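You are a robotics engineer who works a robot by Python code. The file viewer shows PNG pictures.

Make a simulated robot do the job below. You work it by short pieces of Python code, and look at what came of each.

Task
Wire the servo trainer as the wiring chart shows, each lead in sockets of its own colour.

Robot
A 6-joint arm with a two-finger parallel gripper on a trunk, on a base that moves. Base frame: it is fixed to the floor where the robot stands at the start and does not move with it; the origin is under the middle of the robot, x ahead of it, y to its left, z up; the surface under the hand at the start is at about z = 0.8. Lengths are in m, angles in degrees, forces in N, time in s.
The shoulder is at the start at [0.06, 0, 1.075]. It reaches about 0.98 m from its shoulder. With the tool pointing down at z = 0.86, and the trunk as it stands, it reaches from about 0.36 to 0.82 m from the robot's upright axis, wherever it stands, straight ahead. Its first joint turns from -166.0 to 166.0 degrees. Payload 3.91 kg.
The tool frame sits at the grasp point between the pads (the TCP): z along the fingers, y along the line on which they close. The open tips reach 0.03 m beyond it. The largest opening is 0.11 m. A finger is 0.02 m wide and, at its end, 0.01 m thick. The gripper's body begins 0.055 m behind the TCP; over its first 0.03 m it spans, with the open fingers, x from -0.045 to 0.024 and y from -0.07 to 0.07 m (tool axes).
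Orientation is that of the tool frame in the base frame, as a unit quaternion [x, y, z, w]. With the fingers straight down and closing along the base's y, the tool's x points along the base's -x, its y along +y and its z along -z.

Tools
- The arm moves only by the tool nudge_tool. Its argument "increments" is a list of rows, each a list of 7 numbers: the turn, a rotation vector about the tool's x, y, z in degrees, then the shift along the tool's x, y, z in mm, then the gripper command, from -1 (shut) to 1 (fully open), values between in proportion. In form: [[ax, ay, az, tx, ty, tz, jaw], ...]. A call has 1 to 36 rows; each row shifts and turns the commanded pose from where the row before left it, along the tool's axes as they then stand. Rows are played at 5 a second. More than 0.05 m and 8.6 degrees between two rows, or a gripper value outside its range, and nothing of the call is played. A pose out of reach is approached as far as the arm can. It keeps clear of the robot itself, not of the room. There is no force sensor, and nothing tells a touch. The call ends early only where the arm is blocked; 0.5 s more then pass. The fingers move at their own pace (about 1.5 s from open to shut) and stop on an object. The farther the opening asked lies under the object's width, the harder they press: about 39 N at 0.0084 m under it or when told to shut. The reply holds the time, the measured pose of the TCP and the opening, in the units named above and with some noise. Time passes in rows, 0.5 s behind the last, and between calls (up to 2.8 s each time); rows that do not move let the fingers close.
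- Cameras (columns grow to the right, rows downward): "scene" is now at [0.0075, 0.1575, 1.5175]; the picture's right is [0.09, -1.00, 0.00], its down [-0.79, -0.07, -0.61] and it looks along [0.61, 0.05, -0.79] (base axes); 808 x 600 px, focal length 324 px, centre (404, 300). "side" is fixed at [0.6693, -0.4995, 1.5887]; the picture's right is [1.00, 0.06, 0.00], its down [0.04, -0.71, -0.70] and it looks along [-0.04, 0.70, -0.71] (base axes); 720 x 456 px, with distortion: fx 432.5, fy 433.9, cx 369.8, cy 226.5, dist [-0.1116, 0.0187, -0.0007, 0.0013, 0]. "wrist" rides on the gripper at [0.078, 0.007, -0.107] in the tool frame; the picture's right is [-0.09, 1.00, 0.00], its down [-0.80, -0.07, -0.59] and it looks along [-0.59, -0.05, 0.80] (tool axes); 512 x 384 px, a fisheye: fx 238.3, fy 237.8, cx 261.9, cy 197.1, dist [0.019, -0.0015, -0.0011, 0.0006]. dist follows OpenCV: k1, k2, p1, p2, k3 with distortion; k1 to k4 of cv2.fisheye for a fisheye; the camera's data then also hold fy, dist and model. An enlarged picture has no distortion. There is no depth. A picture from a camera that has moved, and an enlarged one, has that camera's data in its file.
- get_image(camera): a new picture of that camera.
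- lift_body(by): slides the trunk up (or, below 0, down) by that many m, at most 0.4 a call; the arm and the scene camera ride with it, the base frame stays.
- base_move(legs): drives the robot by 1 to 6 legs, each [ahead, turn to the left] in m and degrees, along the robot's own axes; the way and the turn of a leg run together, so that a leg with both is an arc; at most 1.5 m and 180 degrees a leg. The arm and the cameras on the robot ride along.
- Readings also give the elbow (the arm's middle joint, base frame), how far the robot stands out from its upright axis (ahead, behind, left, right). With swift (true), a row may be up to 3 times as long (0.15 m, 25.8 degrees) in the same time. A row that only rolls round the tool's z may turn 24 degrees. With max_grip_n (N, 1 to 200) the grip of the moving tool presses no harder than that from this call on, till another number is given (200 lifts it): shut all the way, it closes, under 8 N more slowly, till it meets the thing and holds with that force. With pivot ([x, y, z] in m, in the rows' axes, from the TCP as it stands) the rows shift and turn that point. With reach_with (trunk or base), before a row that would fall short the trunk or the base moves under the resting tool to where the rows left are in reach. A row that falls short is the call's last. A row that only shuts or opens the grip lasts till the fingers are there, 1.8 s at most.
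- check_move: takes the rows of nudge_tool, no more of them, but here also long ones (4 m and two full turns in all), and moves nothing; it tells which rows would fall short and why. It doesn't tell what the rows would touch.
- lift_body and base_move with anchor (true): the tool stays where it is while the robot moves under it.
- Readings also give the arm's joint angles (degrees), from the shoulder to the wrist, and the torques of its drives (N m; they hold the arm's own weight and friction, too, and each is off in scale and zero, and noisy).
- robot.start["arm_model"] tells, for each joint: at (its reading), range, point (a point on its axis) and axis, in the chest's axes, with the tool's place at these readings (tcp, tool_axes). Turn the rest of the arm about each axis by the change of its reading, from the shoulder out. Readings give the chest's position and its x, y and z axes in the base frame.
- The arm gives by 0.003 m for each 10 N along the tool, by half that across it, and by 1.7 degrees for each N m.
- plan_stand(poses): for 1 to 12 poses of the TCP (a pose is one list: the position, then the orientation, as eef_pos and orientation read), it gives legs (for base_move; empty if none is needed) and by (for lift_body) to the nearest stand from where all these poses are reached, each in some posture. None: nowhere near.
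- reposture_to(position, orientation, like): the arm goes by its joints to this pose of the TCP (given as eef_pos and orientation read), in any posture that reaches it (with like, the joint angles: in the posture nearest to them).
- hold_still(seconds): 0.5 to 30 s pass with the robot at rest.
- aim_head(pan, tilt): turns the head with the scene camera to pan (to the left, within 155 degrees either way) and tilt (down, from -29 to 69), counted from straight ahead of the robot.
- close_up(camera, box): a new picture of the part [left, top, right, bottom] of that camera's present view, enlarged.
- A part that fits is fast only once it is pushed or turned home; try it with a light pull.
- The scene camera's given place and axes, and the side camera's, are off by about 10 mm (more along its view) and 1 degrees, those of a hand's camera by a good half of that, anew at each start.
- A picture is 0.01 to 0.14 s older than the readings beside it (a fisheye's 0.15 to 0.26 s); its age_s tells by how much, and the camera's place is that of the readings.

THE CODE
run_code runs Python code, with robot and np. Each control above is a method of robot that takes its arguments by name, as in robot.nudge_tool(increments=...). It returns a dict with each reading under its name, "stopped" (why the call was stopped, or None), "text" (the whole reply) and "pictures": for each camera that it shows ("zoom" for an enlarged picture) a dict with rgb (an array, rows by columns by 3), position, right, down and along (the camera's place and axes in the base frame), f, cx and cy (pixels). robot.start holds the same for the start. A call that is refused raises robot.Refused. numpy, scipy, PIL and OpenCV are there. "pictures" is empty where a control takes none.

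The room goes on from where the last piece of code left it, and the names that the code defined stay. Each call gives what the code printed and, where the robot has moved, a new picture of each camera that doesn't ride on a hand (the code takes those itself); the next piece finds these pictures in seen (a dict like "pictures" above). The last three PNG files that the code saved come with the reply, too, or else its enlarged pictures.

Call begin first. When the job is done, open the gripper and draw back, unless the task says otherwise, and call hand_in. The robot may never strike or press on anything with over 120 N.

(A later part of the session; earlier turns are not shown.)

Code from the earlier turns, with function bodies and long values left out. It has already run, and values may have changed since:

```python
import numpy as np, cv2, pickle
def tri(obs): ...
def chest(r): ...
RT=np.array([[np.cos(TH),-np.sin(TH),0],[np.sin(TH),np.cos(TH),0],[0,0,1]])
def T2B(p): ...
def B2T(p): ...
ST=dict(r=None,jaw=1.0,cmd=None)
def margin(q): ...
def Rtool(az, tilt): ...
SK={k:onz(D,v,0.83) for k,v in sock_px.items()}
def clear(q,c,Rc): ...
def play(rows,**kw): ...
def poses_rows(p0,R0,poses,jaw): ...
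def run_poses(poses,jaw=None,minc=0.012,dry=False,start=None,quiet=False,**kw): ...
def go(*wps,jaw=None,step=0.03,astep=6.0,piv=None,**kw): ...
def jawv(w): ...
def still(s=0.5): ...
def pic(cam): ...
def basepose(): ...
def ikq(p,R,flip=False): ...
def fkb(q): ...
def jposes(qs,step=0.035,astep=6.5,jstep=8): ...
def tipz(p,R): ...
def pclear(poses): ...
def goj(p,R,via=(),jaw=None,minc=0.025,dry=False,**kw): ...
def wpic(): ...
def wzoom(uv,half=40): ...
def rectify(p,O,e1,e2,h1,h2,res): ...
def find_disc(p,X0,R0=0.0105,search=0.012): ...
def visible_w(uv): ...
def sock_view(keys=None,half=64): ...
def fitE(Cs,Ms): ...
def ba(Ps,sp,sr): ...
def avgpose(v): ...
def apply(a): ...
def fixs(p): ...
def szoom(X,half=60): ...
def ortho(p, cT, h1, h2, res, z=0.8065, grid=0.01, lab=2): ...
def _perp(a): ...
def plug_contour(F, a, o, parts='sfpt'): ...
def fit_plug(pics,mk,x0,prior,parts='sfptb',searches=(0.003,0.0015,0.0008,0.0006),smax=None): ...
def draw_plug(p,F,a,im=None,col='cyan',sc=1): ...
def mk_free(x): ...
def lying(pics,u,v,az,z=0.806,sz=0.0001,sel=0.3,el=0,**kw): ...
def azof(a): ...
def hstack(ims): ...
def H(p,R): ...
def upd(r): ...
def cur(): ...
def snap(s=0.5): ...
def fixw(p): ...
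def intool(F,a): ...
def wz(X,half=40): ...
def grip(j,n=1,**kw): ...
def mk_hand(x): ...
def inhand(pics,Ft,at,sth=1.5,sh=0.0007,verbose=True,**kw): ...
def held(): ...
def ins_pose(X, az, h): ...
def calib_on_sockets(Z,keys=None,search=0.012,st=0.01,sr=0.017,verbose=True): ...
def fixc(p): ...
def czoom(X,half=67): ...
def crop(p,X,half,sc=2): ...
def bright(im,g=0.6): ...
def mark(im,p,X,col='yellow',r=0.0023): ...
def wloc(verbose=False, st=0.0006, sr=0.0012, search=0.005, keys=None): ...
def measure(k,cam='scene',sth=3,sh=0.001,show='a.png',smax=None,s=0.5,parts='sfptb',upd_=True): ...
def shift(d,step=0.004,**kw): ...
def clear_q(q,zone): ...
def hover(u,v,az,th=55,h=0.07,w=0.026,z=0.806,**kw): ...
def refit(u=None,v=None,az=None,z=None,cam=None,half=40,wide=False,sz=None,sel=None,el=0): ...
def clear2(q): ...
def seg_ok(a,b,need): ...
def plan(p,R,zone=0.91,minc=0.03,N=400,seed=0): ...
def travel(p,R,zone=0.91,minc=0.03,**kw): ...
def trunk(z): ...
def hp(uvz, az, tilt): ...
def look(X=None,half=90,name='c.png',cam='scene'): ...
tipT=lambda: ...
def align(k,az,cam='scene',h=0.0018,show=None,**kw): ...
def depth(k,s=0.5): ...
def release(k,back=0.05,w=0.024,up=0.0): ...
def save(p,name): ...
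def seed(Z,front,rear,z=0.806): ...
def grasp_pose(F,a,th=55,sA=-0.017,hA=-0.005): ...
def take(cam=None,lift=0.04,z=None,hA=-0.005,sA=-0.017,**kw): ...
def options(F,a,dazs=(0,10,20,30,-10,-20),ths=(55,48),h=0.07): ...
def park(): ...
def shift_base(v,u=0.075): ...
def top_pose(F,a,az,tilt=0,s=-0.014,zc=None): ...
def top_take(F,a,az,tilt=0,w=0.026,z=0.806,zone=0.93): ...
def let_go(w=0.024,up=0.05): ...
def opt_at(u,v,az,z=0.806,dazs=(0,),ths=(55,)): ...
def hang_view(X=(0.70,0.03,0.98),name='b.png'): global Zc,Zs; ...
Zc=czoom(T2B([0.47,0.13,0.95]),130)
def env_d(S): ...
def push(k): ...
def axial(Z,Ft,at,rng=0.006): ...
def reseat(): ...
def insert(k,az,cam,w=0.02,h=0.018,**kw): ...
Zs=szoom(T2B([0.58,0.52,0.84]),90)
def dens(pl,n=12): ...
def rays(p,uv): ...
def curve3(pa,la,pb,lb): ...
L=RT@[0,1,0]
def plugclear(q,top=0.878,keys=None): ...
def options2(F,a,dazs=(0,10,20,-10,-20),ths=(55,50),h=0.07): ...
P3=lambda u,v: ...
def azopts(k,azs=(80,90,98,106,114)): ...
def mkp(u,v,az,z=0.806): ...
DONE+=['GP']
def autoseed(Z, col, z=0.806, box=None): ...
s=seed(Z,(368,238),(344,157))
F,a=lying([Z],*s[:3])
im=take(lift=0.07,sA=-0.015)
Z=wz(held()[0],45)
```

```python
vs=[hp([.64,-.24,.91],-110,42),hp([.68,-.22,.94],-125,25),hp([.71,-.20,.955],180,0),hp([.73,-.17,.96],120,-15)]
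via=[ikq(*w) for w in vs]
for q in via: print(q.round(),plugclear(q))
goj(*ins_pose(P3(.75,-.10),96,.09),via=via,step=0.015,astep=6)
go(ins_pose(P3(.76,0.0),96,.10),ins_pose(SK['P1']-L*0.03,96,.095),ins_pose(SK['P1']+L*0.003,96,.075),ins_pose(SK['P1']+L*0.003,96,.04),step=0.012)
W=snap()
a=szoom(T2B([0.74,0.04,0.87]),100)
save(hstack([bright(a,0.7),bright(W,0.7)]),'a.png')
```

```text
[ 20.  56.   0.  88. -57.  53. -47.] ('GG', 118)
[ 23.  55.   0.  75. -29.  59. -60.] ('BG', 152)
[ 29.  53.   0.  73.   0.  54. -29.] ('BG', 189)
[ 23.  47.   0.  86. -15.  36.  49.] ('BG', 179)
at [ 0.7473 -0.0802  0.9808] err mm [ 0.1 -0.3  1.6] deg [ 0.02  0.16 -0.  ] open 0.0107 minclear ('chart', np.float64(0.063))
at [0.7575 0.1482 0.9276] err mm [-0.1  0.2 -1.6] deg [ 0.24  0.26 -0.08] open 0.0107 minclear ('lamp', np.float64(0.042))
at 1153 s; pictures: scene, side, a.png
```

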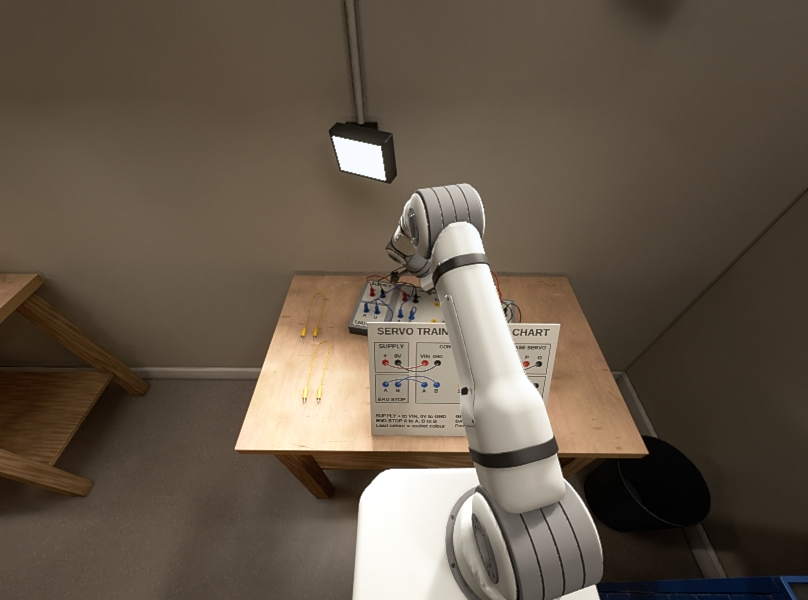

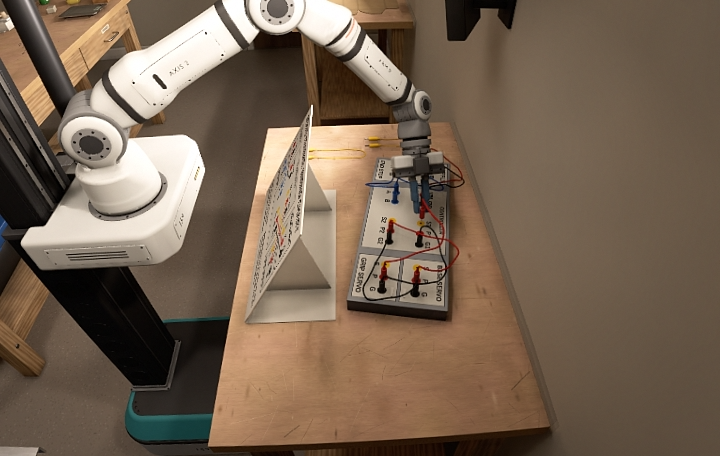

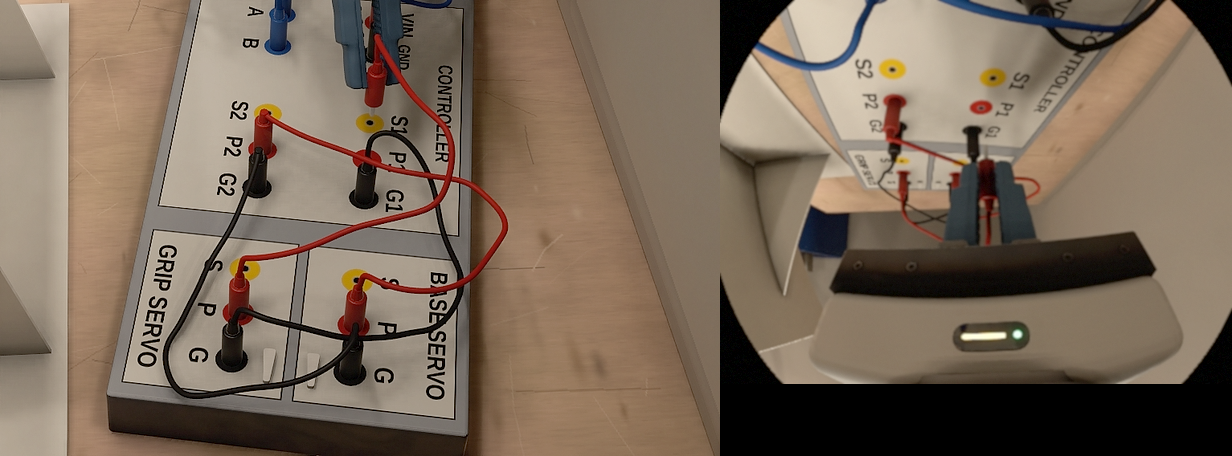

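```python
insert('P1',96,'side',h=0.02)
print(ST['r']['opening'])
```

```text
axial mm -0.0
inhand F [ 4.78 -0.   40.43] tip [13.49 -0.02 51.39] th 51.5 psi -0.1 q 0.69
  tip-socket mm [-0.02 -0.12 20.39] lean deg [0.5 1.6] n 5 3
inhand F [ 4.84  0.09 40.6 ] tip [13.52  0.28 51.58] th 51.7 psi 0.8 q 0.75
  tip-socket mm [-0.41 -0.45  4.53] lean deg [0.8 0.1] n 4 0
inhand F [ 4.81  0.04 40.62] tip [13.47  0.17 51.62] th 51.8 psi 0.5 q 0.67
  tip-socket mm [-0.18 -0.52  1.4 ] lean deg [ 0.6 -0.1] n 4 0
  tip mm [ 0.11 -0.01 -3.96] n 3 rear slip 0.1 tq -33.69 open 0.0107
  tip mm [  0.09  -0.18 -14.13] n 3 rear slip 0.8 tq -24.61 open 0.0107
  tip mm [  0.09  -0.26 -14.12] n 3 rear slip -1.3 tq -22.44 open 0.0107
  tip mm [  0.1   -0.04 -14.2 ] n 3 rear slip -0.3 tq -38.75 open 0.0107
depths mm [ 4.1 14.9 12.8 13.9] rise under pull 0.4
0.0195
at 1168 s; pictures: scene, side, a.png, b.png
```

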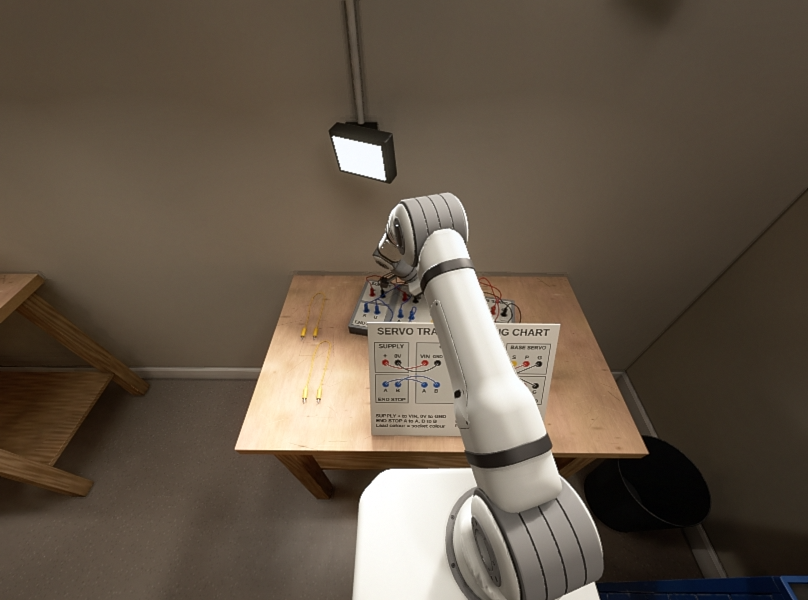

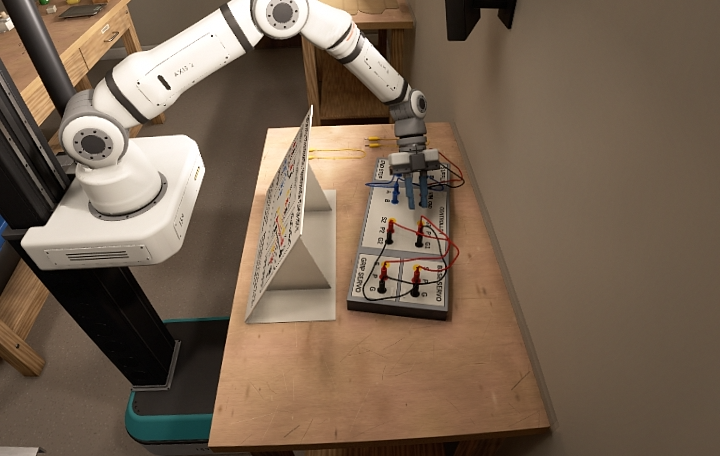

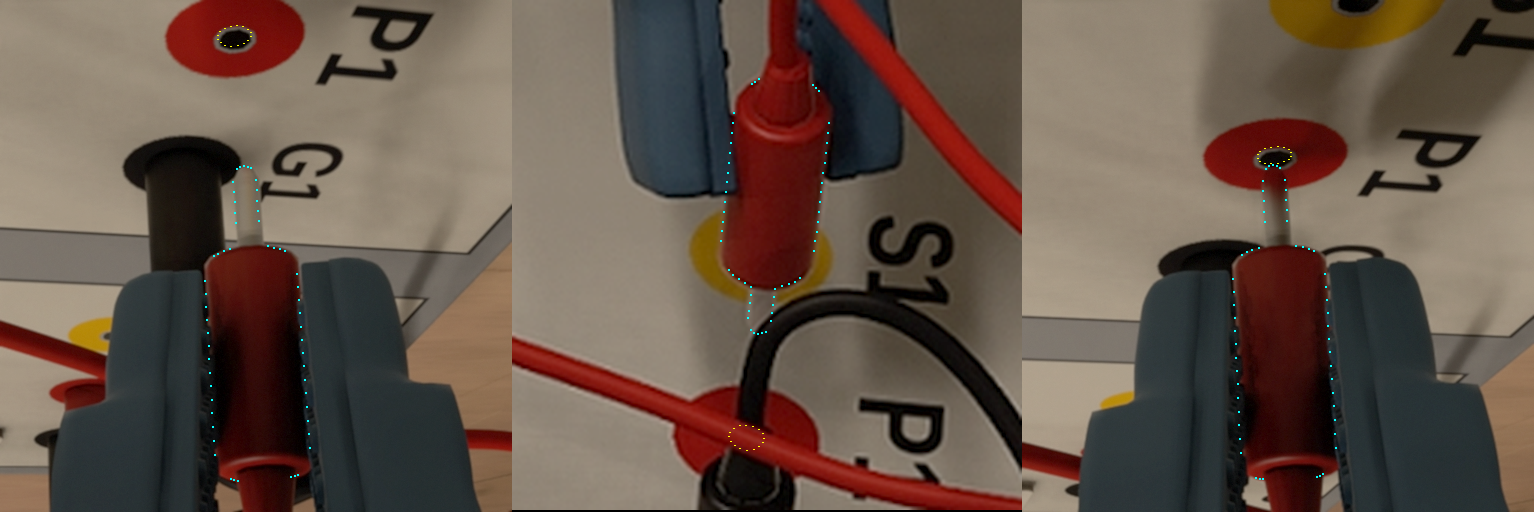

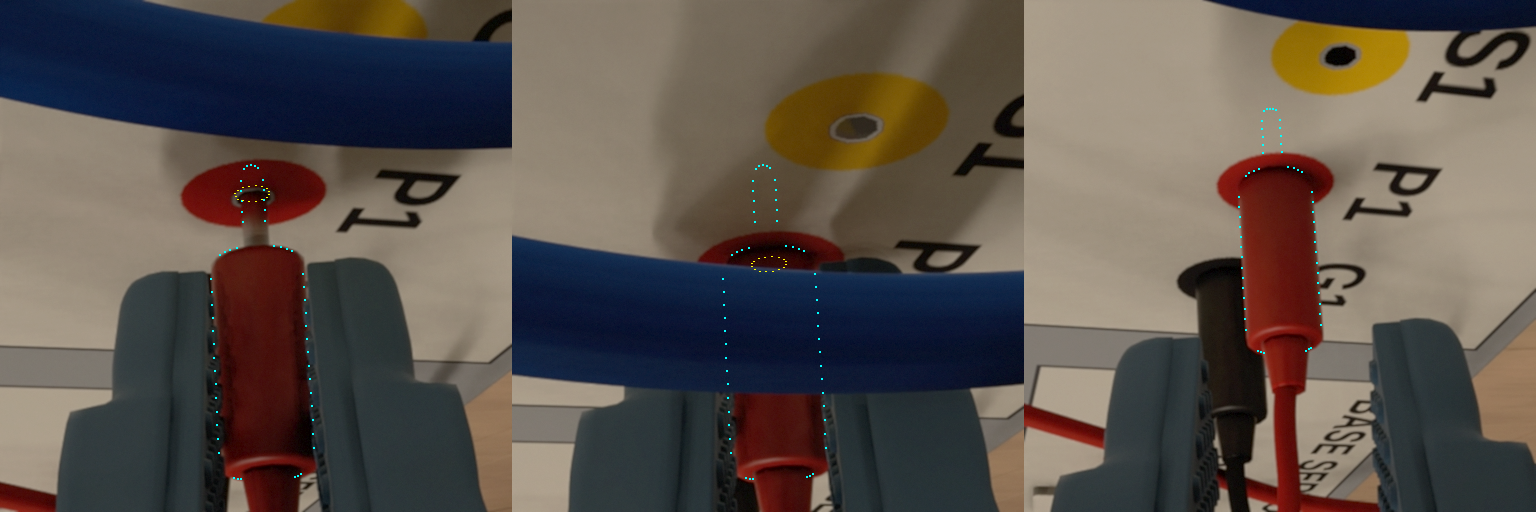

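```python
DONE+=['P1']
shift(RT@[-0.01,0,0.045],step=0.008)
W=snap(); save(bright(W,0.7),'b.png')
travel(T2B([0.70,0.085,1.00]),Rtool(150,0),zone=0.935)
W=snap(); wloc(); Z=wz(T2B([0.72,0.09,0.85]),110)
save(bright(Z,0.7),'a.png'); Zw=Z
```

```text
end clearances [ 0.146  0.135  0.054  0.068  0.108 -0.027] [0.101 0.191 0.164 0.104 0.144 0.009]
at [0.7003 0.0834 1.0014] err mm [ 0.3 -1.6  1.4] deg [-0.07 -0.34  0.17] open 0.0195 minclear ('lamp', np.float64(0.048))
at 1173 s; pictures: scene, side, b.png, a.png
```

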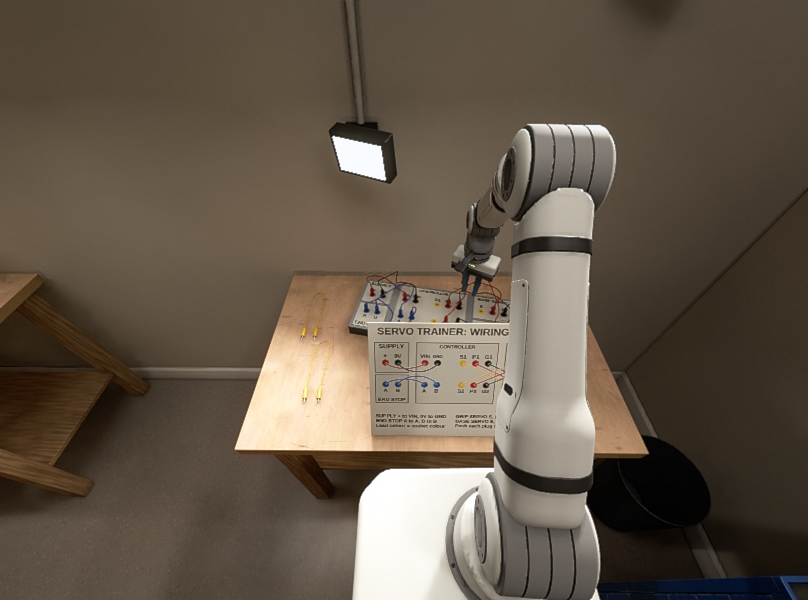

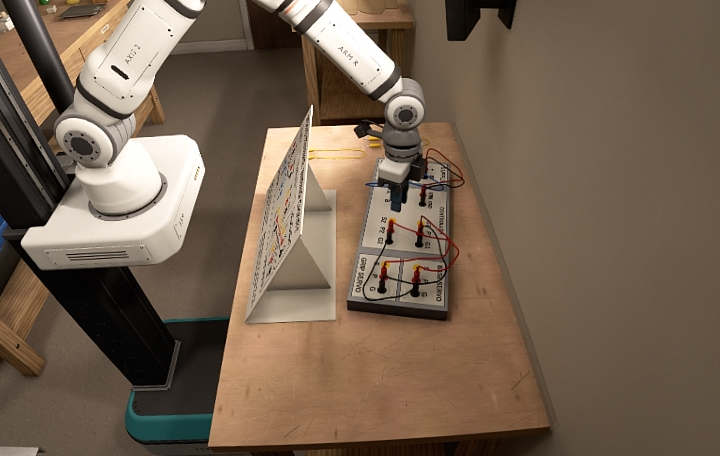

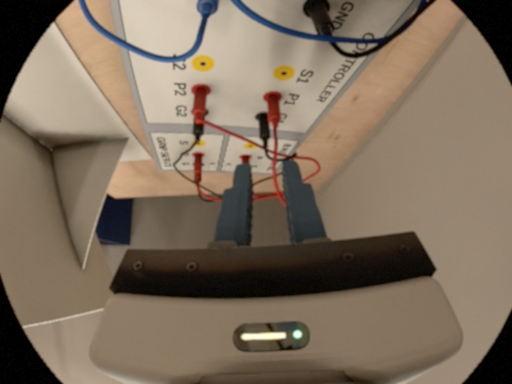

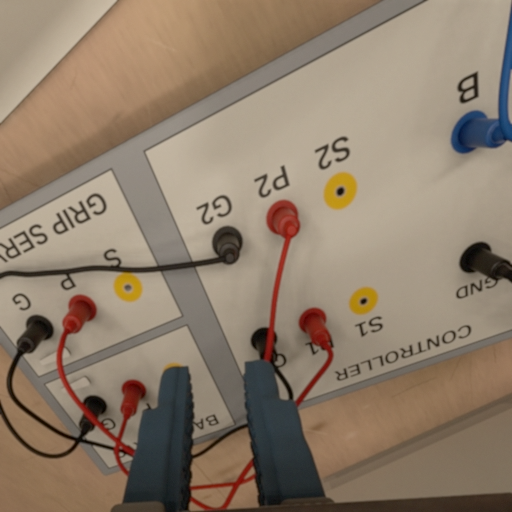

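```python
travel(T2B([0.62,0.25,1.15]),Rtool(175,0),zone=0.94)
travel(T2B([0.56,0.52,1.05]),Rtool(185,20),zone=0.94)
ST['daz']=0
im=hover(0.463,0.530,183,th=56,h=0.05,w=0.026,zone=0.93)
save(hstack([im,refit()]),'a.png')
```

```text
at [0.6186 0.2515 1.1499] err mm [-1.4  1.5 -0.1] deg [-0.    0.11 -0.08] open 0.0195 minclear ('chart', np.float64(0.106))
at [0.5621 0.518  1.0476] err mm [ 2.1 -2.  -2.4] deg [ 0.2  -0.05  0.01] open 0.0195 minclear ('chart', np.float64(0.106))
at [0.5013 0.5337 0.8788] err mm [2.1 1.8 2.7] deg [-0.13  0.17  0.15] open 0.0255 minclear ('chart', np.float64(0.066))
plug [0.4628 0.5312 0.806 ] az -175.7 el -0.3 q 0.88
at 1181 s; pictures: scene, side, a.png
```

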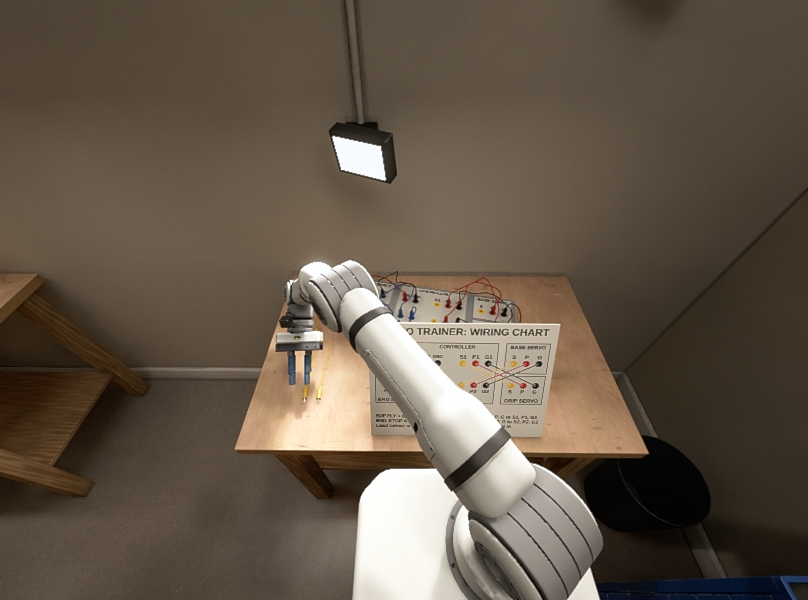

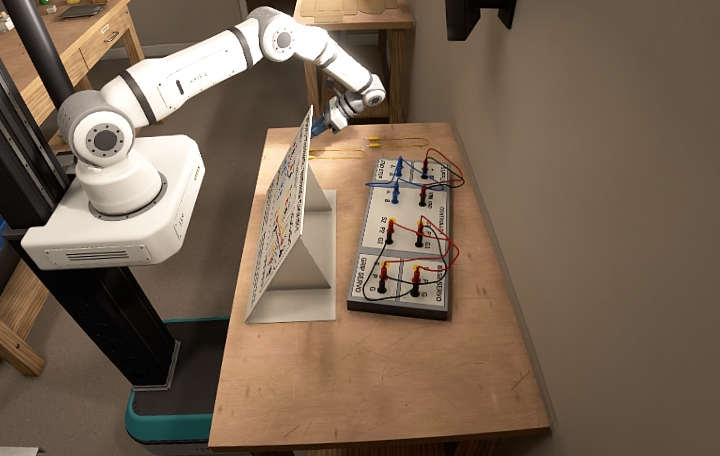

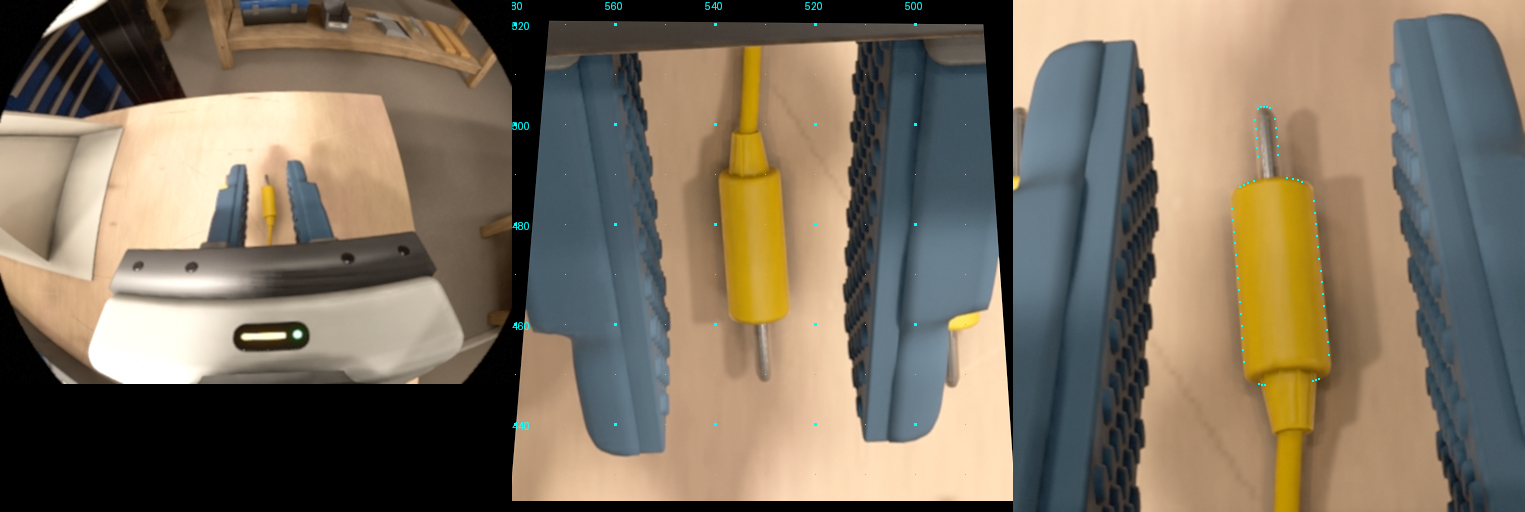

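```python
im=take(lift=0.04); save(im,'a.png')
reseat()
go(hp([0.45,0.51,0.92],183,42),hp([0.44,0.49,1.0],183,25),hp([0.45,0.48,1.08],183,12),hp([0.47,0.48,1.16],183,8),step=0.012)
```

```text
plug [0.4627 0.531  0.8061] az -175.0 el -0.2 q 0.84
opening 0.0108
inhand F [ 3.37 -0.08 42.53] tip [10.94 -0.05 54.3 ] th 57.3 psi 0.1 q 0.81
axial mm -0.0
at [0.4806 0.4809 1.2018] err mm [1.4 0.3 0.2] deg [-0.04  0.06  0.21] open 0.0108 minclear ('chart', np.float64(0.073))
at 1195 s; pictures: scene, side, a.png
```

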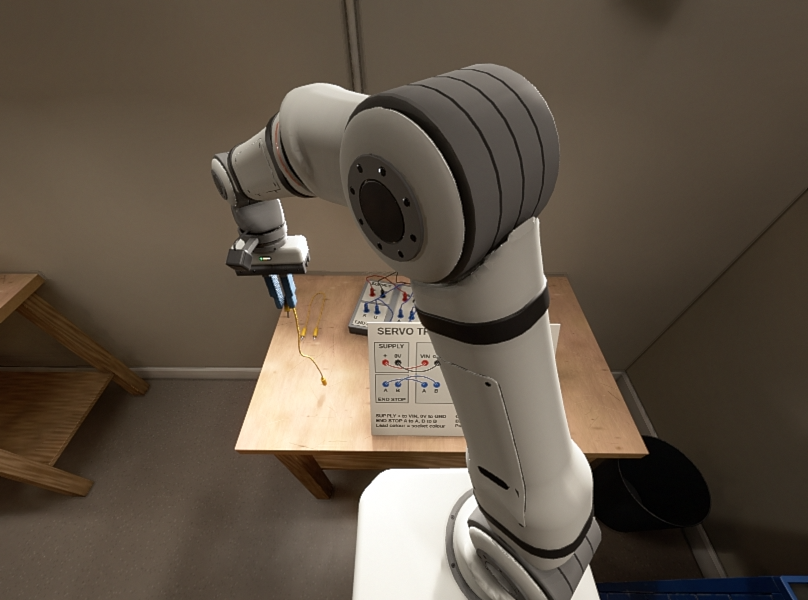

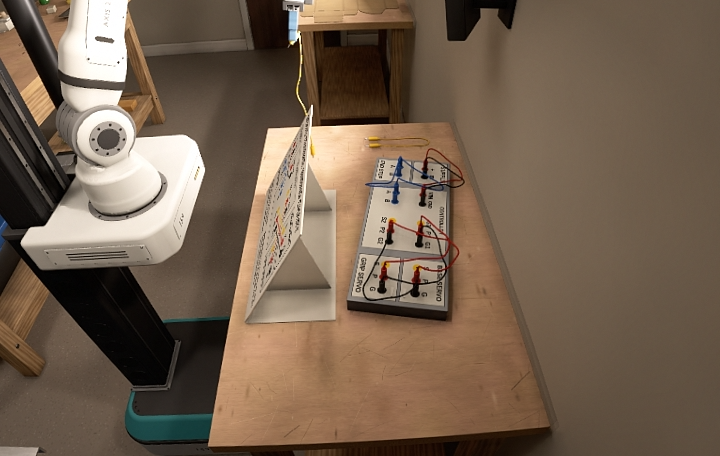

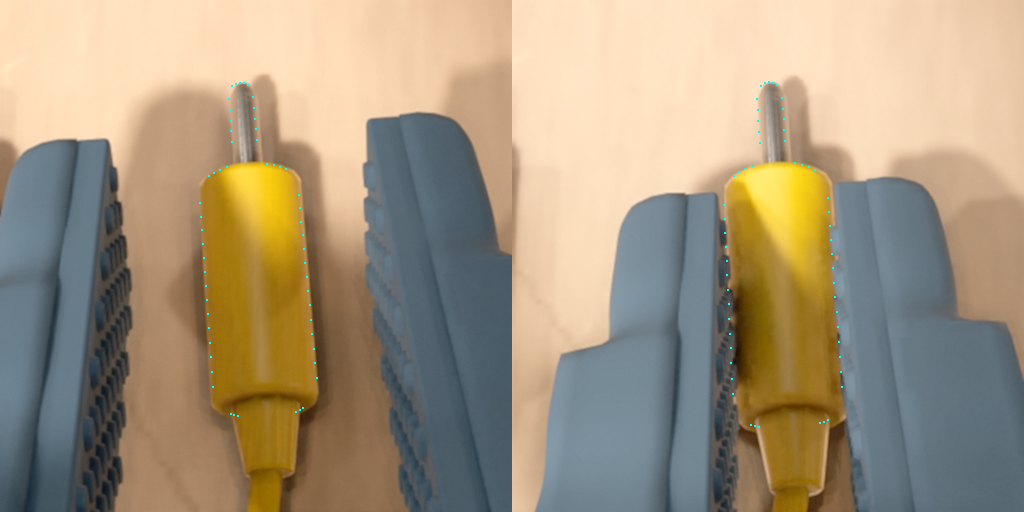

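```python
go(hp([0.57,0.46,1.29],180,5),step=0.012); still(1.0)
go(hp([0.59,0.35,1.29],180,5),hp([0.60,0.1,1.29],175,5),hp([0.60,-0.1,1.29],170,5),hp([0.60,-0.22,1.27],165,5),hp([0.60,-0.23,1.21],165,5),step=0.018)
still(2)
hang_view((0.68,-0.22,0.93))
c,Rc=chest(ST['r']); ST['daz']=0
def score(u,v,az,th=53):
    p,R=grasp_pose(*mkp(u,v,az),th); q=ikq(p,R)
    if q is None or margin(q)<8: return -99
    cl=clear(q,c,Rc); return int(min(cl['chart']*1000,cl['wall']*1000,cl['panel']*1000+10,plugclear(q,keys=DONE+['BS','GS'])[1]))
azs=list(range(-170,-49,10)); print('        ',azs)
for u,v in [(0.54,-0.18),(0.58,-0.21),(0.62,-0.225),(0.66,-0.24),(0.70,-0.245),(0.74,-0.25),(0.78,-0.245),(0.82,-0.235)]:
    print((u,v),[score(u,v,az) for az in azs])
```

```text
at [0.5762 0.4598 1.3327] err mm [-0.9 -0.3  0.6] deg [-0.19 -0.07  0.09] open 0.0108 minclear ('lamp', np.float64(0.185))
at [ 0.6069 -0.2317  1.2529] err mm [0.1 0.1 0.8] deg [ 0.1  -0.07  0.14] open 0.0108 minclear ('lamp', np.float64(0.159))
held [ 0.6003 -0.2301  1.2104]
         [-170, -160, -150, -140, -130, -120, -110, -100, -90, -80, -70, -60, -50]
(0.54, -0.18) [34, 26, 21, 15, 8, 13, 14, -2, -24, -55, -56, -50, -99]
(0.58, -0.21) [13, 35, 34, 21, 22, 14, 12, 21, 0, -21, -44, -47, -99]
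(0.62, -0.225) [-99, -9, 23, 33, 19, 20, 19, 13, 21, 1, -20, -40, -99]
(0.66, -0.24) [-99, -99, -99, 10, 32, 20, 18, 21, 21, 27, 3, -17, -33]
(0.7, -0.245) [-99, -99, -99, -99, -6, 27, 21, 16, 20, 21, 30, 7, -12]
(0.74, -0.25) [-99, -99, -99, -99, -99, -24, 25, 23, 16, 21, 25, 35, 13]
(0.78, -0.245) [-99, -99, -99, -99, -99, -99, -36, 20, 21, 16, 20, 25, 33]
(0.82, -0.235) [-99, -99, -99, -99, -99, -99, -99, -45, 20, 20, 16, 20, 22]
at 1214 s; pictures: scene, side, b.png
```

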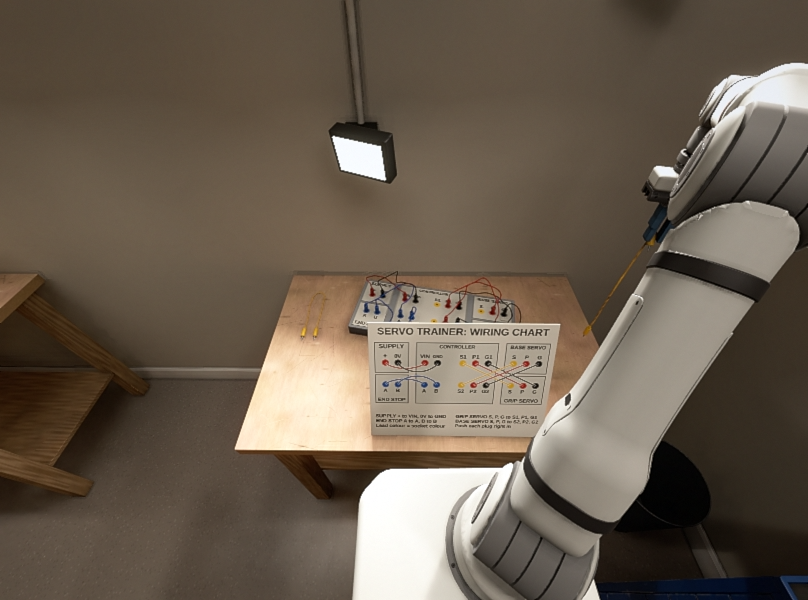

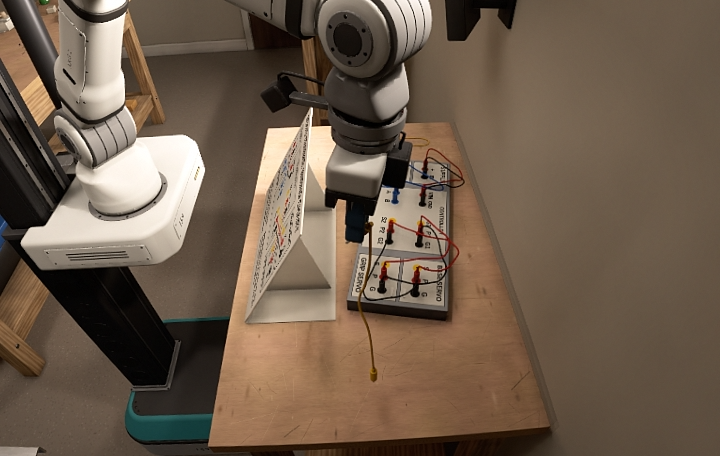

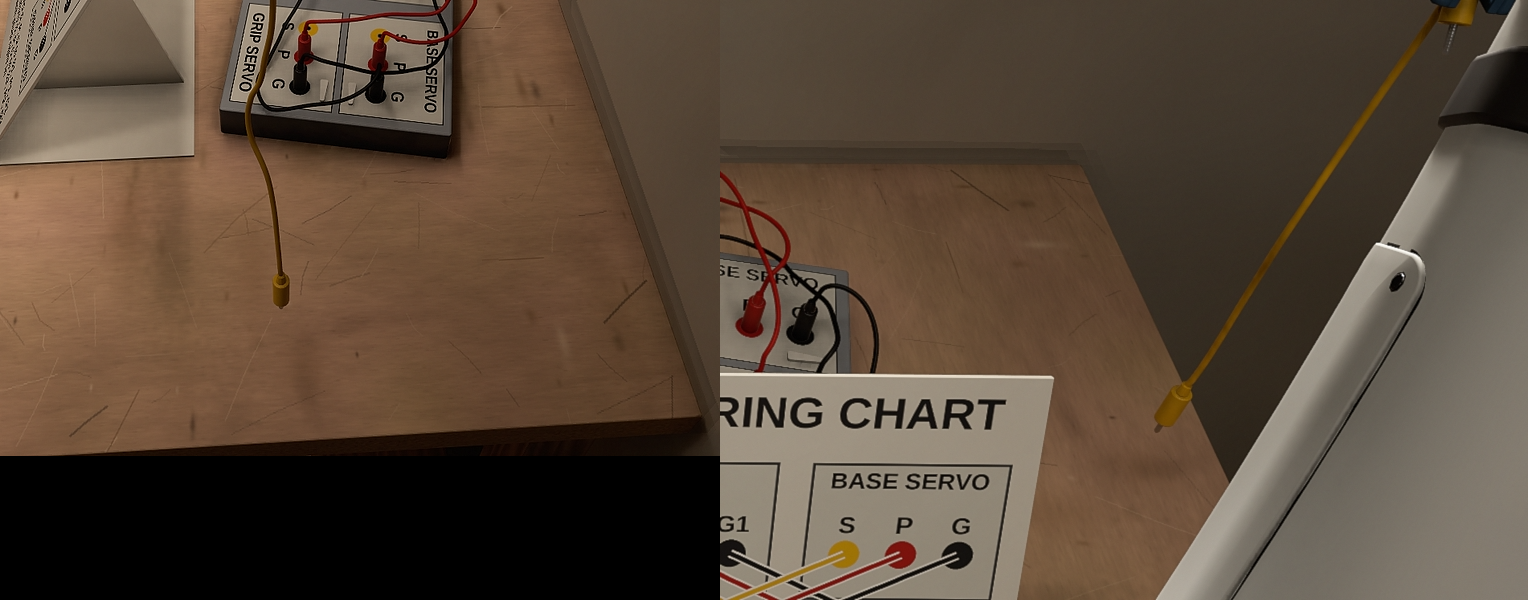

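```python
X=tri([(Zc,(1157-720,432)),(Zs,(281,309))]); Xt=B2T(X[0]); print(Xt,X[1])
h0=B2T(held()[0])+(np.array([0.735,-0.285,0.80])-Xt); print(h0)
azopts('BS',(80,90,98,106,114))
go(hp(h0+[0,0,0.03],165,5),step=0.012); still(1.5)
go(hp(h0,165,5),hp(h0+[0.0,0.10,-0.025],155,0),hp([0.725,-0.06,1.02],125,-10),hp([0.735,0.025,0.96],100,-30),ins_pose(SK['BS']+L*0.008,100,0.08),step=0.012)
W=snap()
a=szoom(T2B([0.73,-0.08,0.87]),120)
save(hstack([bright(a,0.7),bright(W,0.7)]),'a.png')
```

```text
[ 0.6257 -0.2516  0.8615] [0.0015, 0.0015]
[ 0.7096 -0.2636  1.149 ]
80 [ -2.  63.   0.  79. -41.  54. 132.] {'chart': 137, 'wall': 123, 'lamp': 142, 'panel': 69, 'table': 109} ('G1', 32) [[0.773 0.175 0.93  0.021]]
90 [ -3.  61.   0.  85. -47.  47. 130.] {'chart': 129, 'wall': 138, 'lamp': 151, 'panel': 69, 'table': 109} ('G1', 32) [[0.746 0.178 0.93  0.021]]
98 [ -3.  59.   0.  89. -53.  42. 129.] {'chart': 119, 'wall': 143, 'lamp': 160, 'panel': 69, 'table': 109} ('G1', 32) [[0.725 0.178 0.93  0.021]]
106 [ -2.  58.   0.  93. -60.  38. 129.] {'chart': 108, 'wall': 149, 'lamp': 172, 'panel': 69, 'table': 109} ('G1', 32) [[0.703 0.174 0.93  0.021]]
114 [ -2.  56.   0.  97. -68.  33. 129.] {'chart': 97, 'wall': 156, 'lamp': 185, 'panel': 69, 'table': 109} ('G1', 33) [[0.682 0.168 0.93  0.021]]
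at [ 0.7152 -0.2644  1.2216] err mm [-1.2  0.9  0.6] deg [ 0.1  -0.07  0.14] open 0.0108 minclear ('wall', np.float64(0.161))
at [0.7352 0.0492 0.9723] err mm [-0.7 -0.6  0.8] deg [ 0.04  0.11 -0.28] open 0.0108 minclear ('lamp', np.float64(0.12))
at 1230 s; pictures: scene, side, a.png
```

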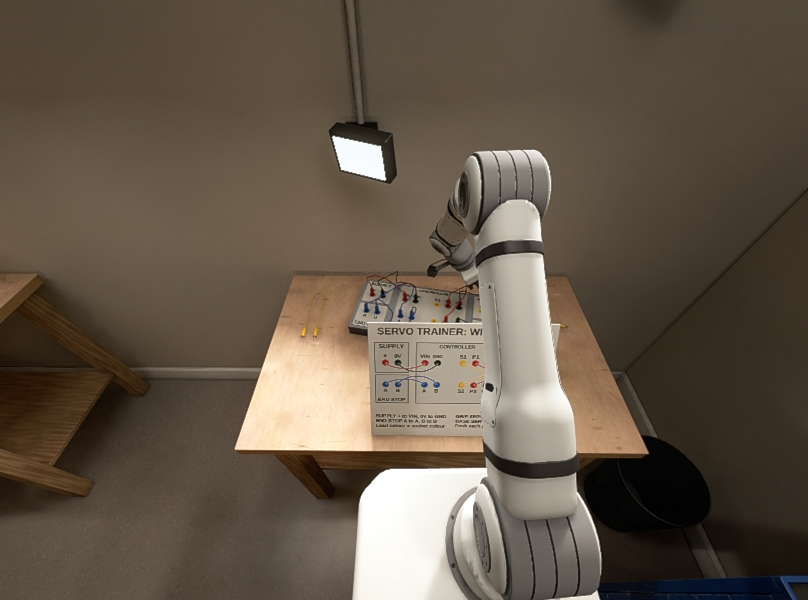

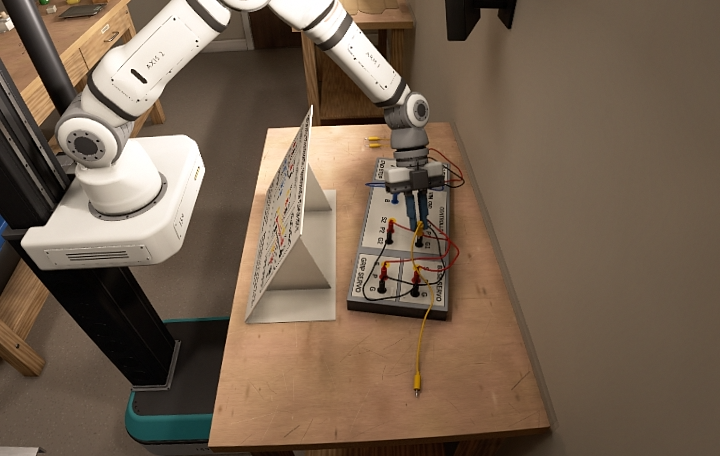

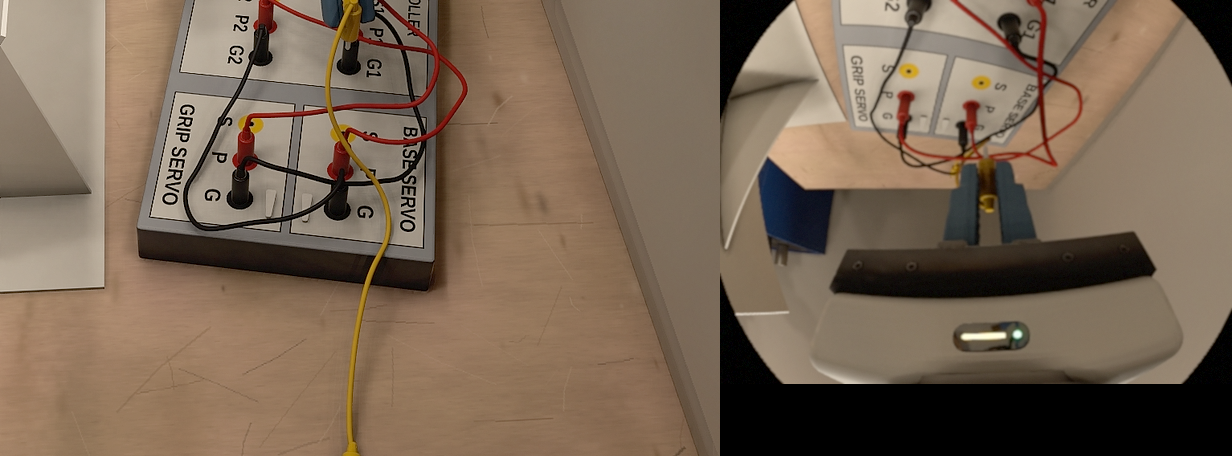

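```python
go(ins_pose(SK['BS']+L*0.008,100,0.035),ins_pose(SK['BS'],100,0.02),step=0.008)
W=snap()
a=szoom(T2B([0.73,0.03,0.87]),70)
save(hstack([bright(a,0.7),bright(W,0.7)]),'a.png')
```

```text
at [0.738  0.0427 0.9133] err mm [2.1 0.9 1.8] deg [-0.04  0.35 -0.16] open 0.0108 minclear ('panel', np.float64(0.103))
at 1237 s; pictures: scene, side, a.png
```

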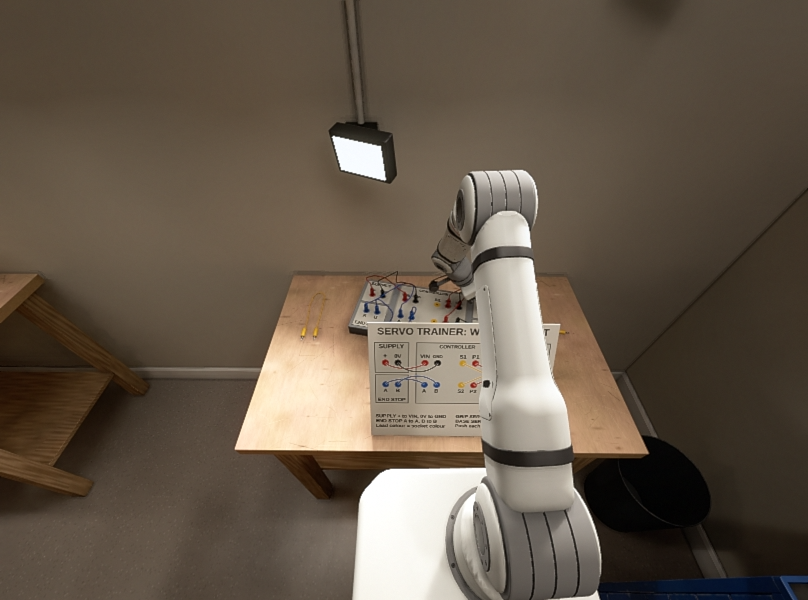

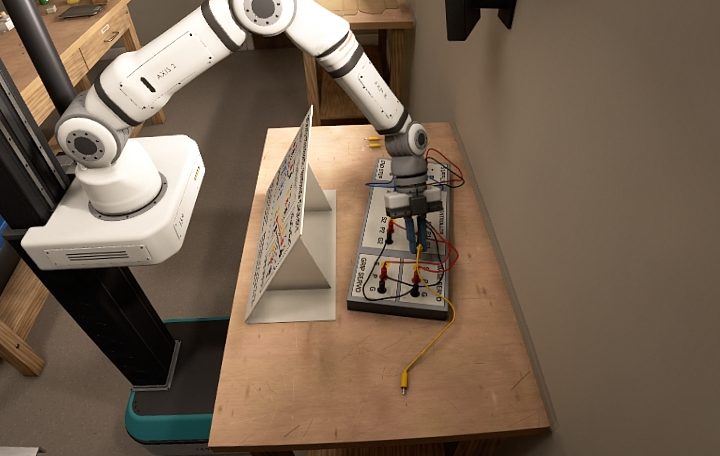

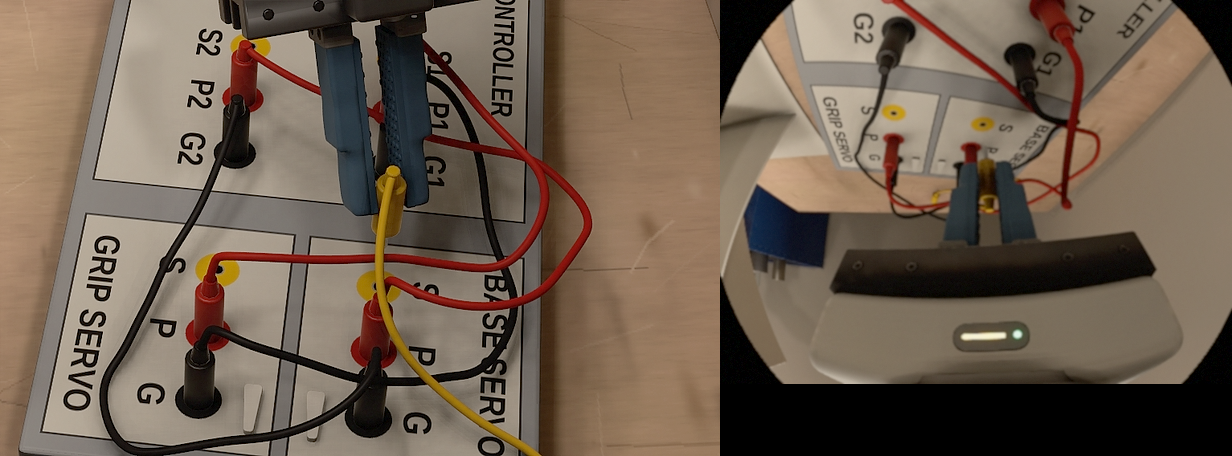

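```python
insert('BS',100,'side',h=0.02)
print(ST['r']['opening'])
```

```text
axial mm -0.0
inhand F [ 4.2  -0.28 40.56] tip [11.78 -0.51 52.33] th 57.2 psi -0.9 q 0.72
  tip-socket mm [-0.65  1.11 20.49] lean deg [-1.  -0.1] n 4 2
inhand F [ 4.32  0.03 40.64] tip [11.94  0.18 52.38] th 57.0 psi 0.6 q 0.81
  tip-socket mm [-0.51  0.09  3.08] lean deg [1.  0.3] n 3 0
inhand F [ 4.35  0.04 40.59] tip [12.    0.18 52.31] th 56.9 psi 0.6 q 0.88
  tip-socket mm [-0.32  0.09  1.74] lean deg [0.9 0.5] n 2 0
  tip mm [ 0.2  -0.34 -4.32] n 2 rear slip -0.1 tq -31.01 open 0.0108
  tip mm [  0.23  -0.28 -14.28] n 2 rear slip -0.1 tq -24.87 open 0.0108
  tip mm [  0.28  -0.26 -14.17] n 2 rear slip -0.1 tq -22.09 open 0.0108
  tip mm [  0.23  -0.11 -14.18] n 2 rear slip -0.1 tq -36.25 open 0.0108
depths mm [ 4.2 14.2 14.1 14.1] rise under pull 0.3
0.0198
at 1251 s; pictures: scene, side, a.png, b.png
```

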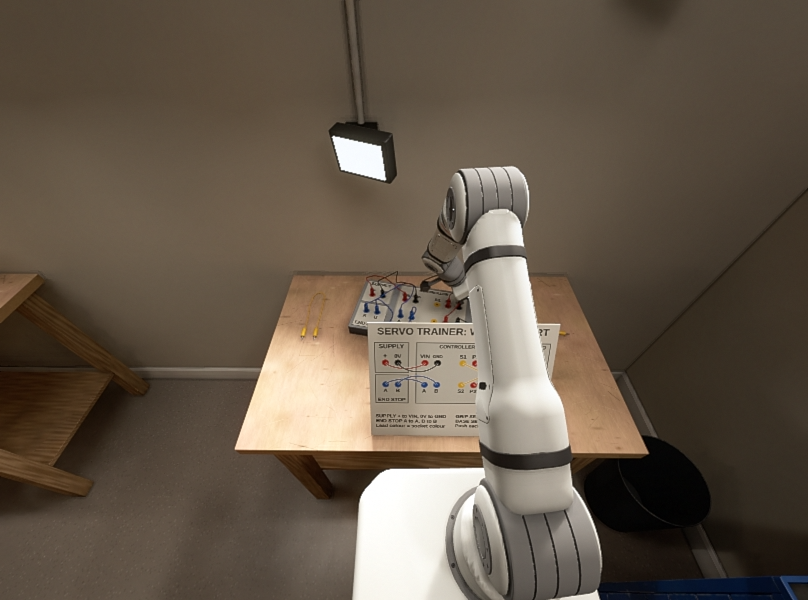

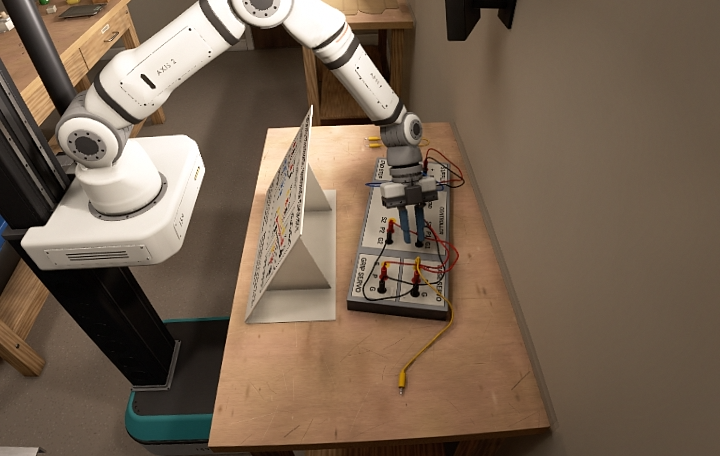

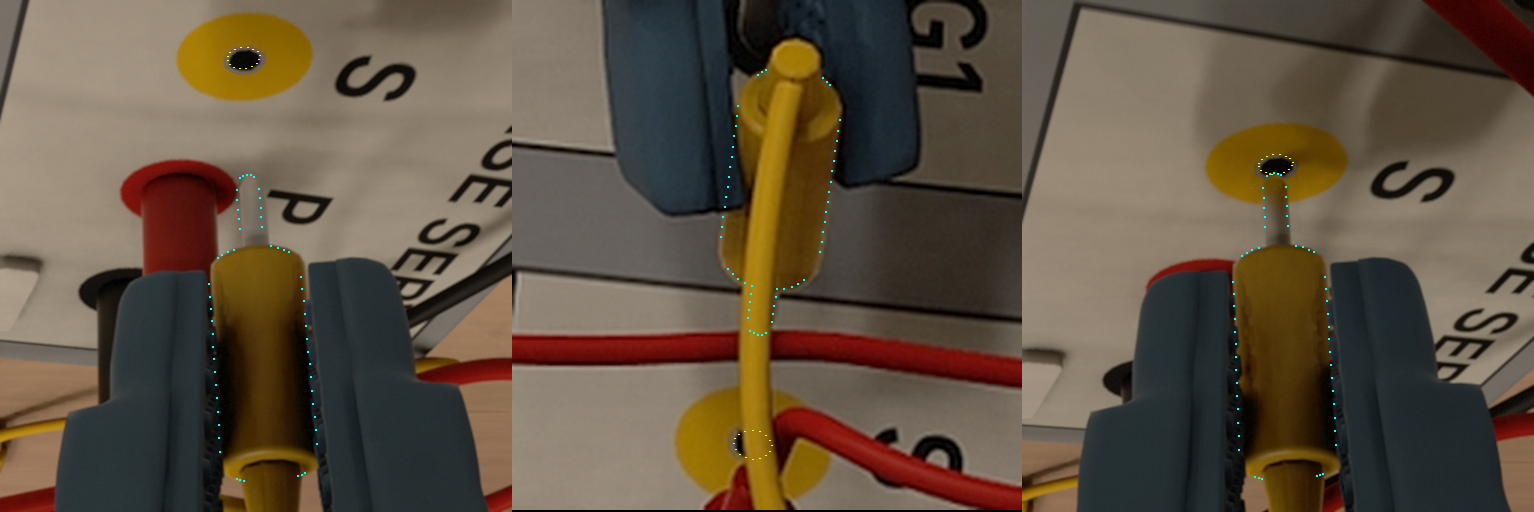

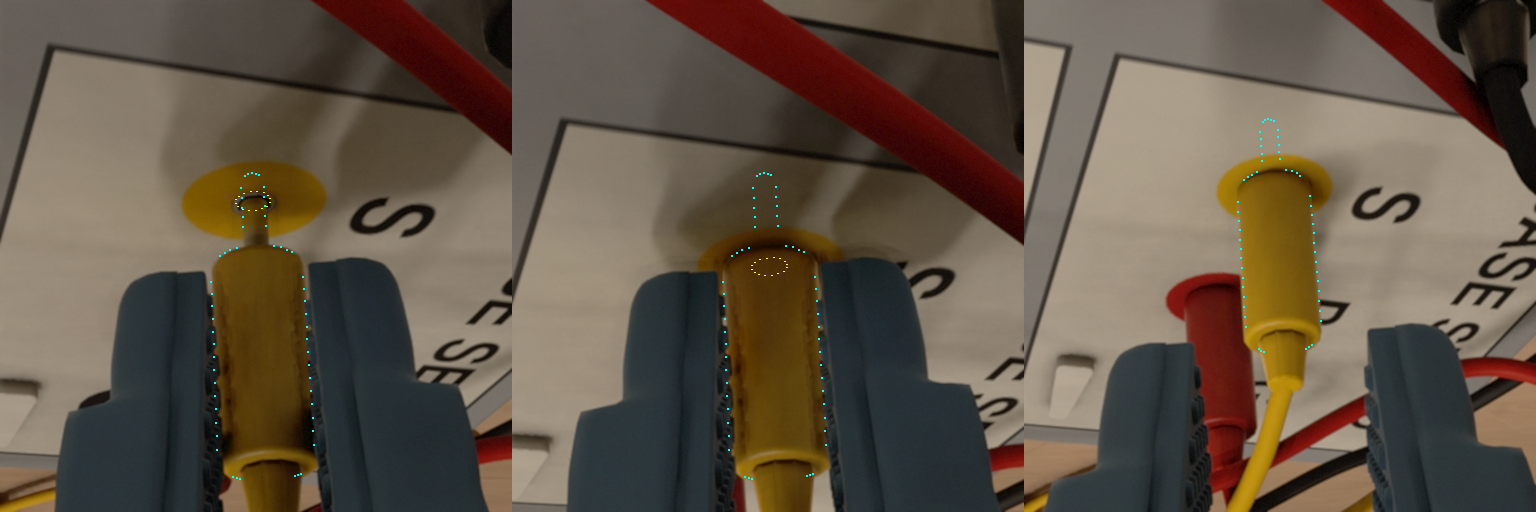

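```python
DONE+=['BS']
shift([0,0,0.065],step=0.01)
W=snap()
Z=szoom(T2B([0.685,-0.225,0.806]),60); r=autoseed(Z,'yellow'); print(r)
c0,az0,_=max(r,key=lambda x:x[2]); az0=az0-180 if az0>0 else az0
F,a=lying([Z],c0[0]+0.0155*np.cos(np.radians(az0)),c0[1]+0.0155*np.sin(np.radians(az0)),az0); save(hstack([bright(draw_plug(Z,F,a),0.7),bright(W,0.7)]),'a.png')
options2(F,a,dazs=(15,5,-5,-15,-25),ths=(54,51))
```

```text
[(array([ 0.6807, -0.218 ]), np.float64(79.1), np.int32(3035))]
plug [ 0.6778 -0.2341  0.806 ] az -100.3 el 0.1 q 0.74
54 15 [ 16.  69.   0.  90. -94.  49. -26.] mm 49 {'chart': 51, 'wall': 201, 'lamp': 303, 'panel': 9, 'table': 24} ('GG', 16)
54 5 [ 16.  71.   0.  83. -81.  54. -32.] mm 47 {'chart': 64, 'wall': 187, 'lamp': 292, 'panel': 11, 'table': 24} ('BG', 14)
54 -5 [ 15.  74.   0.  75. -69.  60. -36.] mm 44 {'chart': 62, 'wall': 161, 'lamp': 287, 'panel': 12, 'table': 24} ('BG', 8)
54 -15 [ 16.  77.   0.  66. -60.  67. -39.] mm 41 {'chart': 59, 'wall': 134, 'lamp': 287, 'panel': 9, 'table': 24} ('BG', 15)
54 -25 [ 16.  81.   0.  56. -52.  76. -41.] mm 37 {'chart': 43, 'wall': 109, 'lamp': 293, 'panel': 10, 'table': 24} ('BG', 31)
51 15 [ 17.  68.   0.  90. -92.  46. -28.] mm 50 {'chart': 53, 'wall': 201, 'lamp': 308, 'panel': 16, 'table': 29} ('GG', 25)
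51 5 [ 16.  70.   0.  84. -79.  51. -34.] mm 48 {'chart': 69, 'wall': 187, 'lamp': 298, 'panel': 18, 'table': 29} ('BG', 22)
51 -5 [ 16.  73.   0.  76. -67.  57. -38.] mm 45 {'chart': 67, 'wall': 164, 'lamp': 292, 'panel': 18, 'table': 29} ('BG', 18)
51 -15 [ 16.  76.   0.  68. -58.  65. -40.] mm 42 {'chart': 64, 'wall': 138, 'lamp': 292, 'panel': 16, 'table': 29} ('BG', 24)
51 -25 [ 17.  80.   0.  58. -50.  73. -42.] mm 38 {'chart': 52, 'wall': 115, 'lamp': 296, 'panel': 16, 'table': 29} ('BG', 37)
at 1254 s; pictures: scene, side, a.png
```

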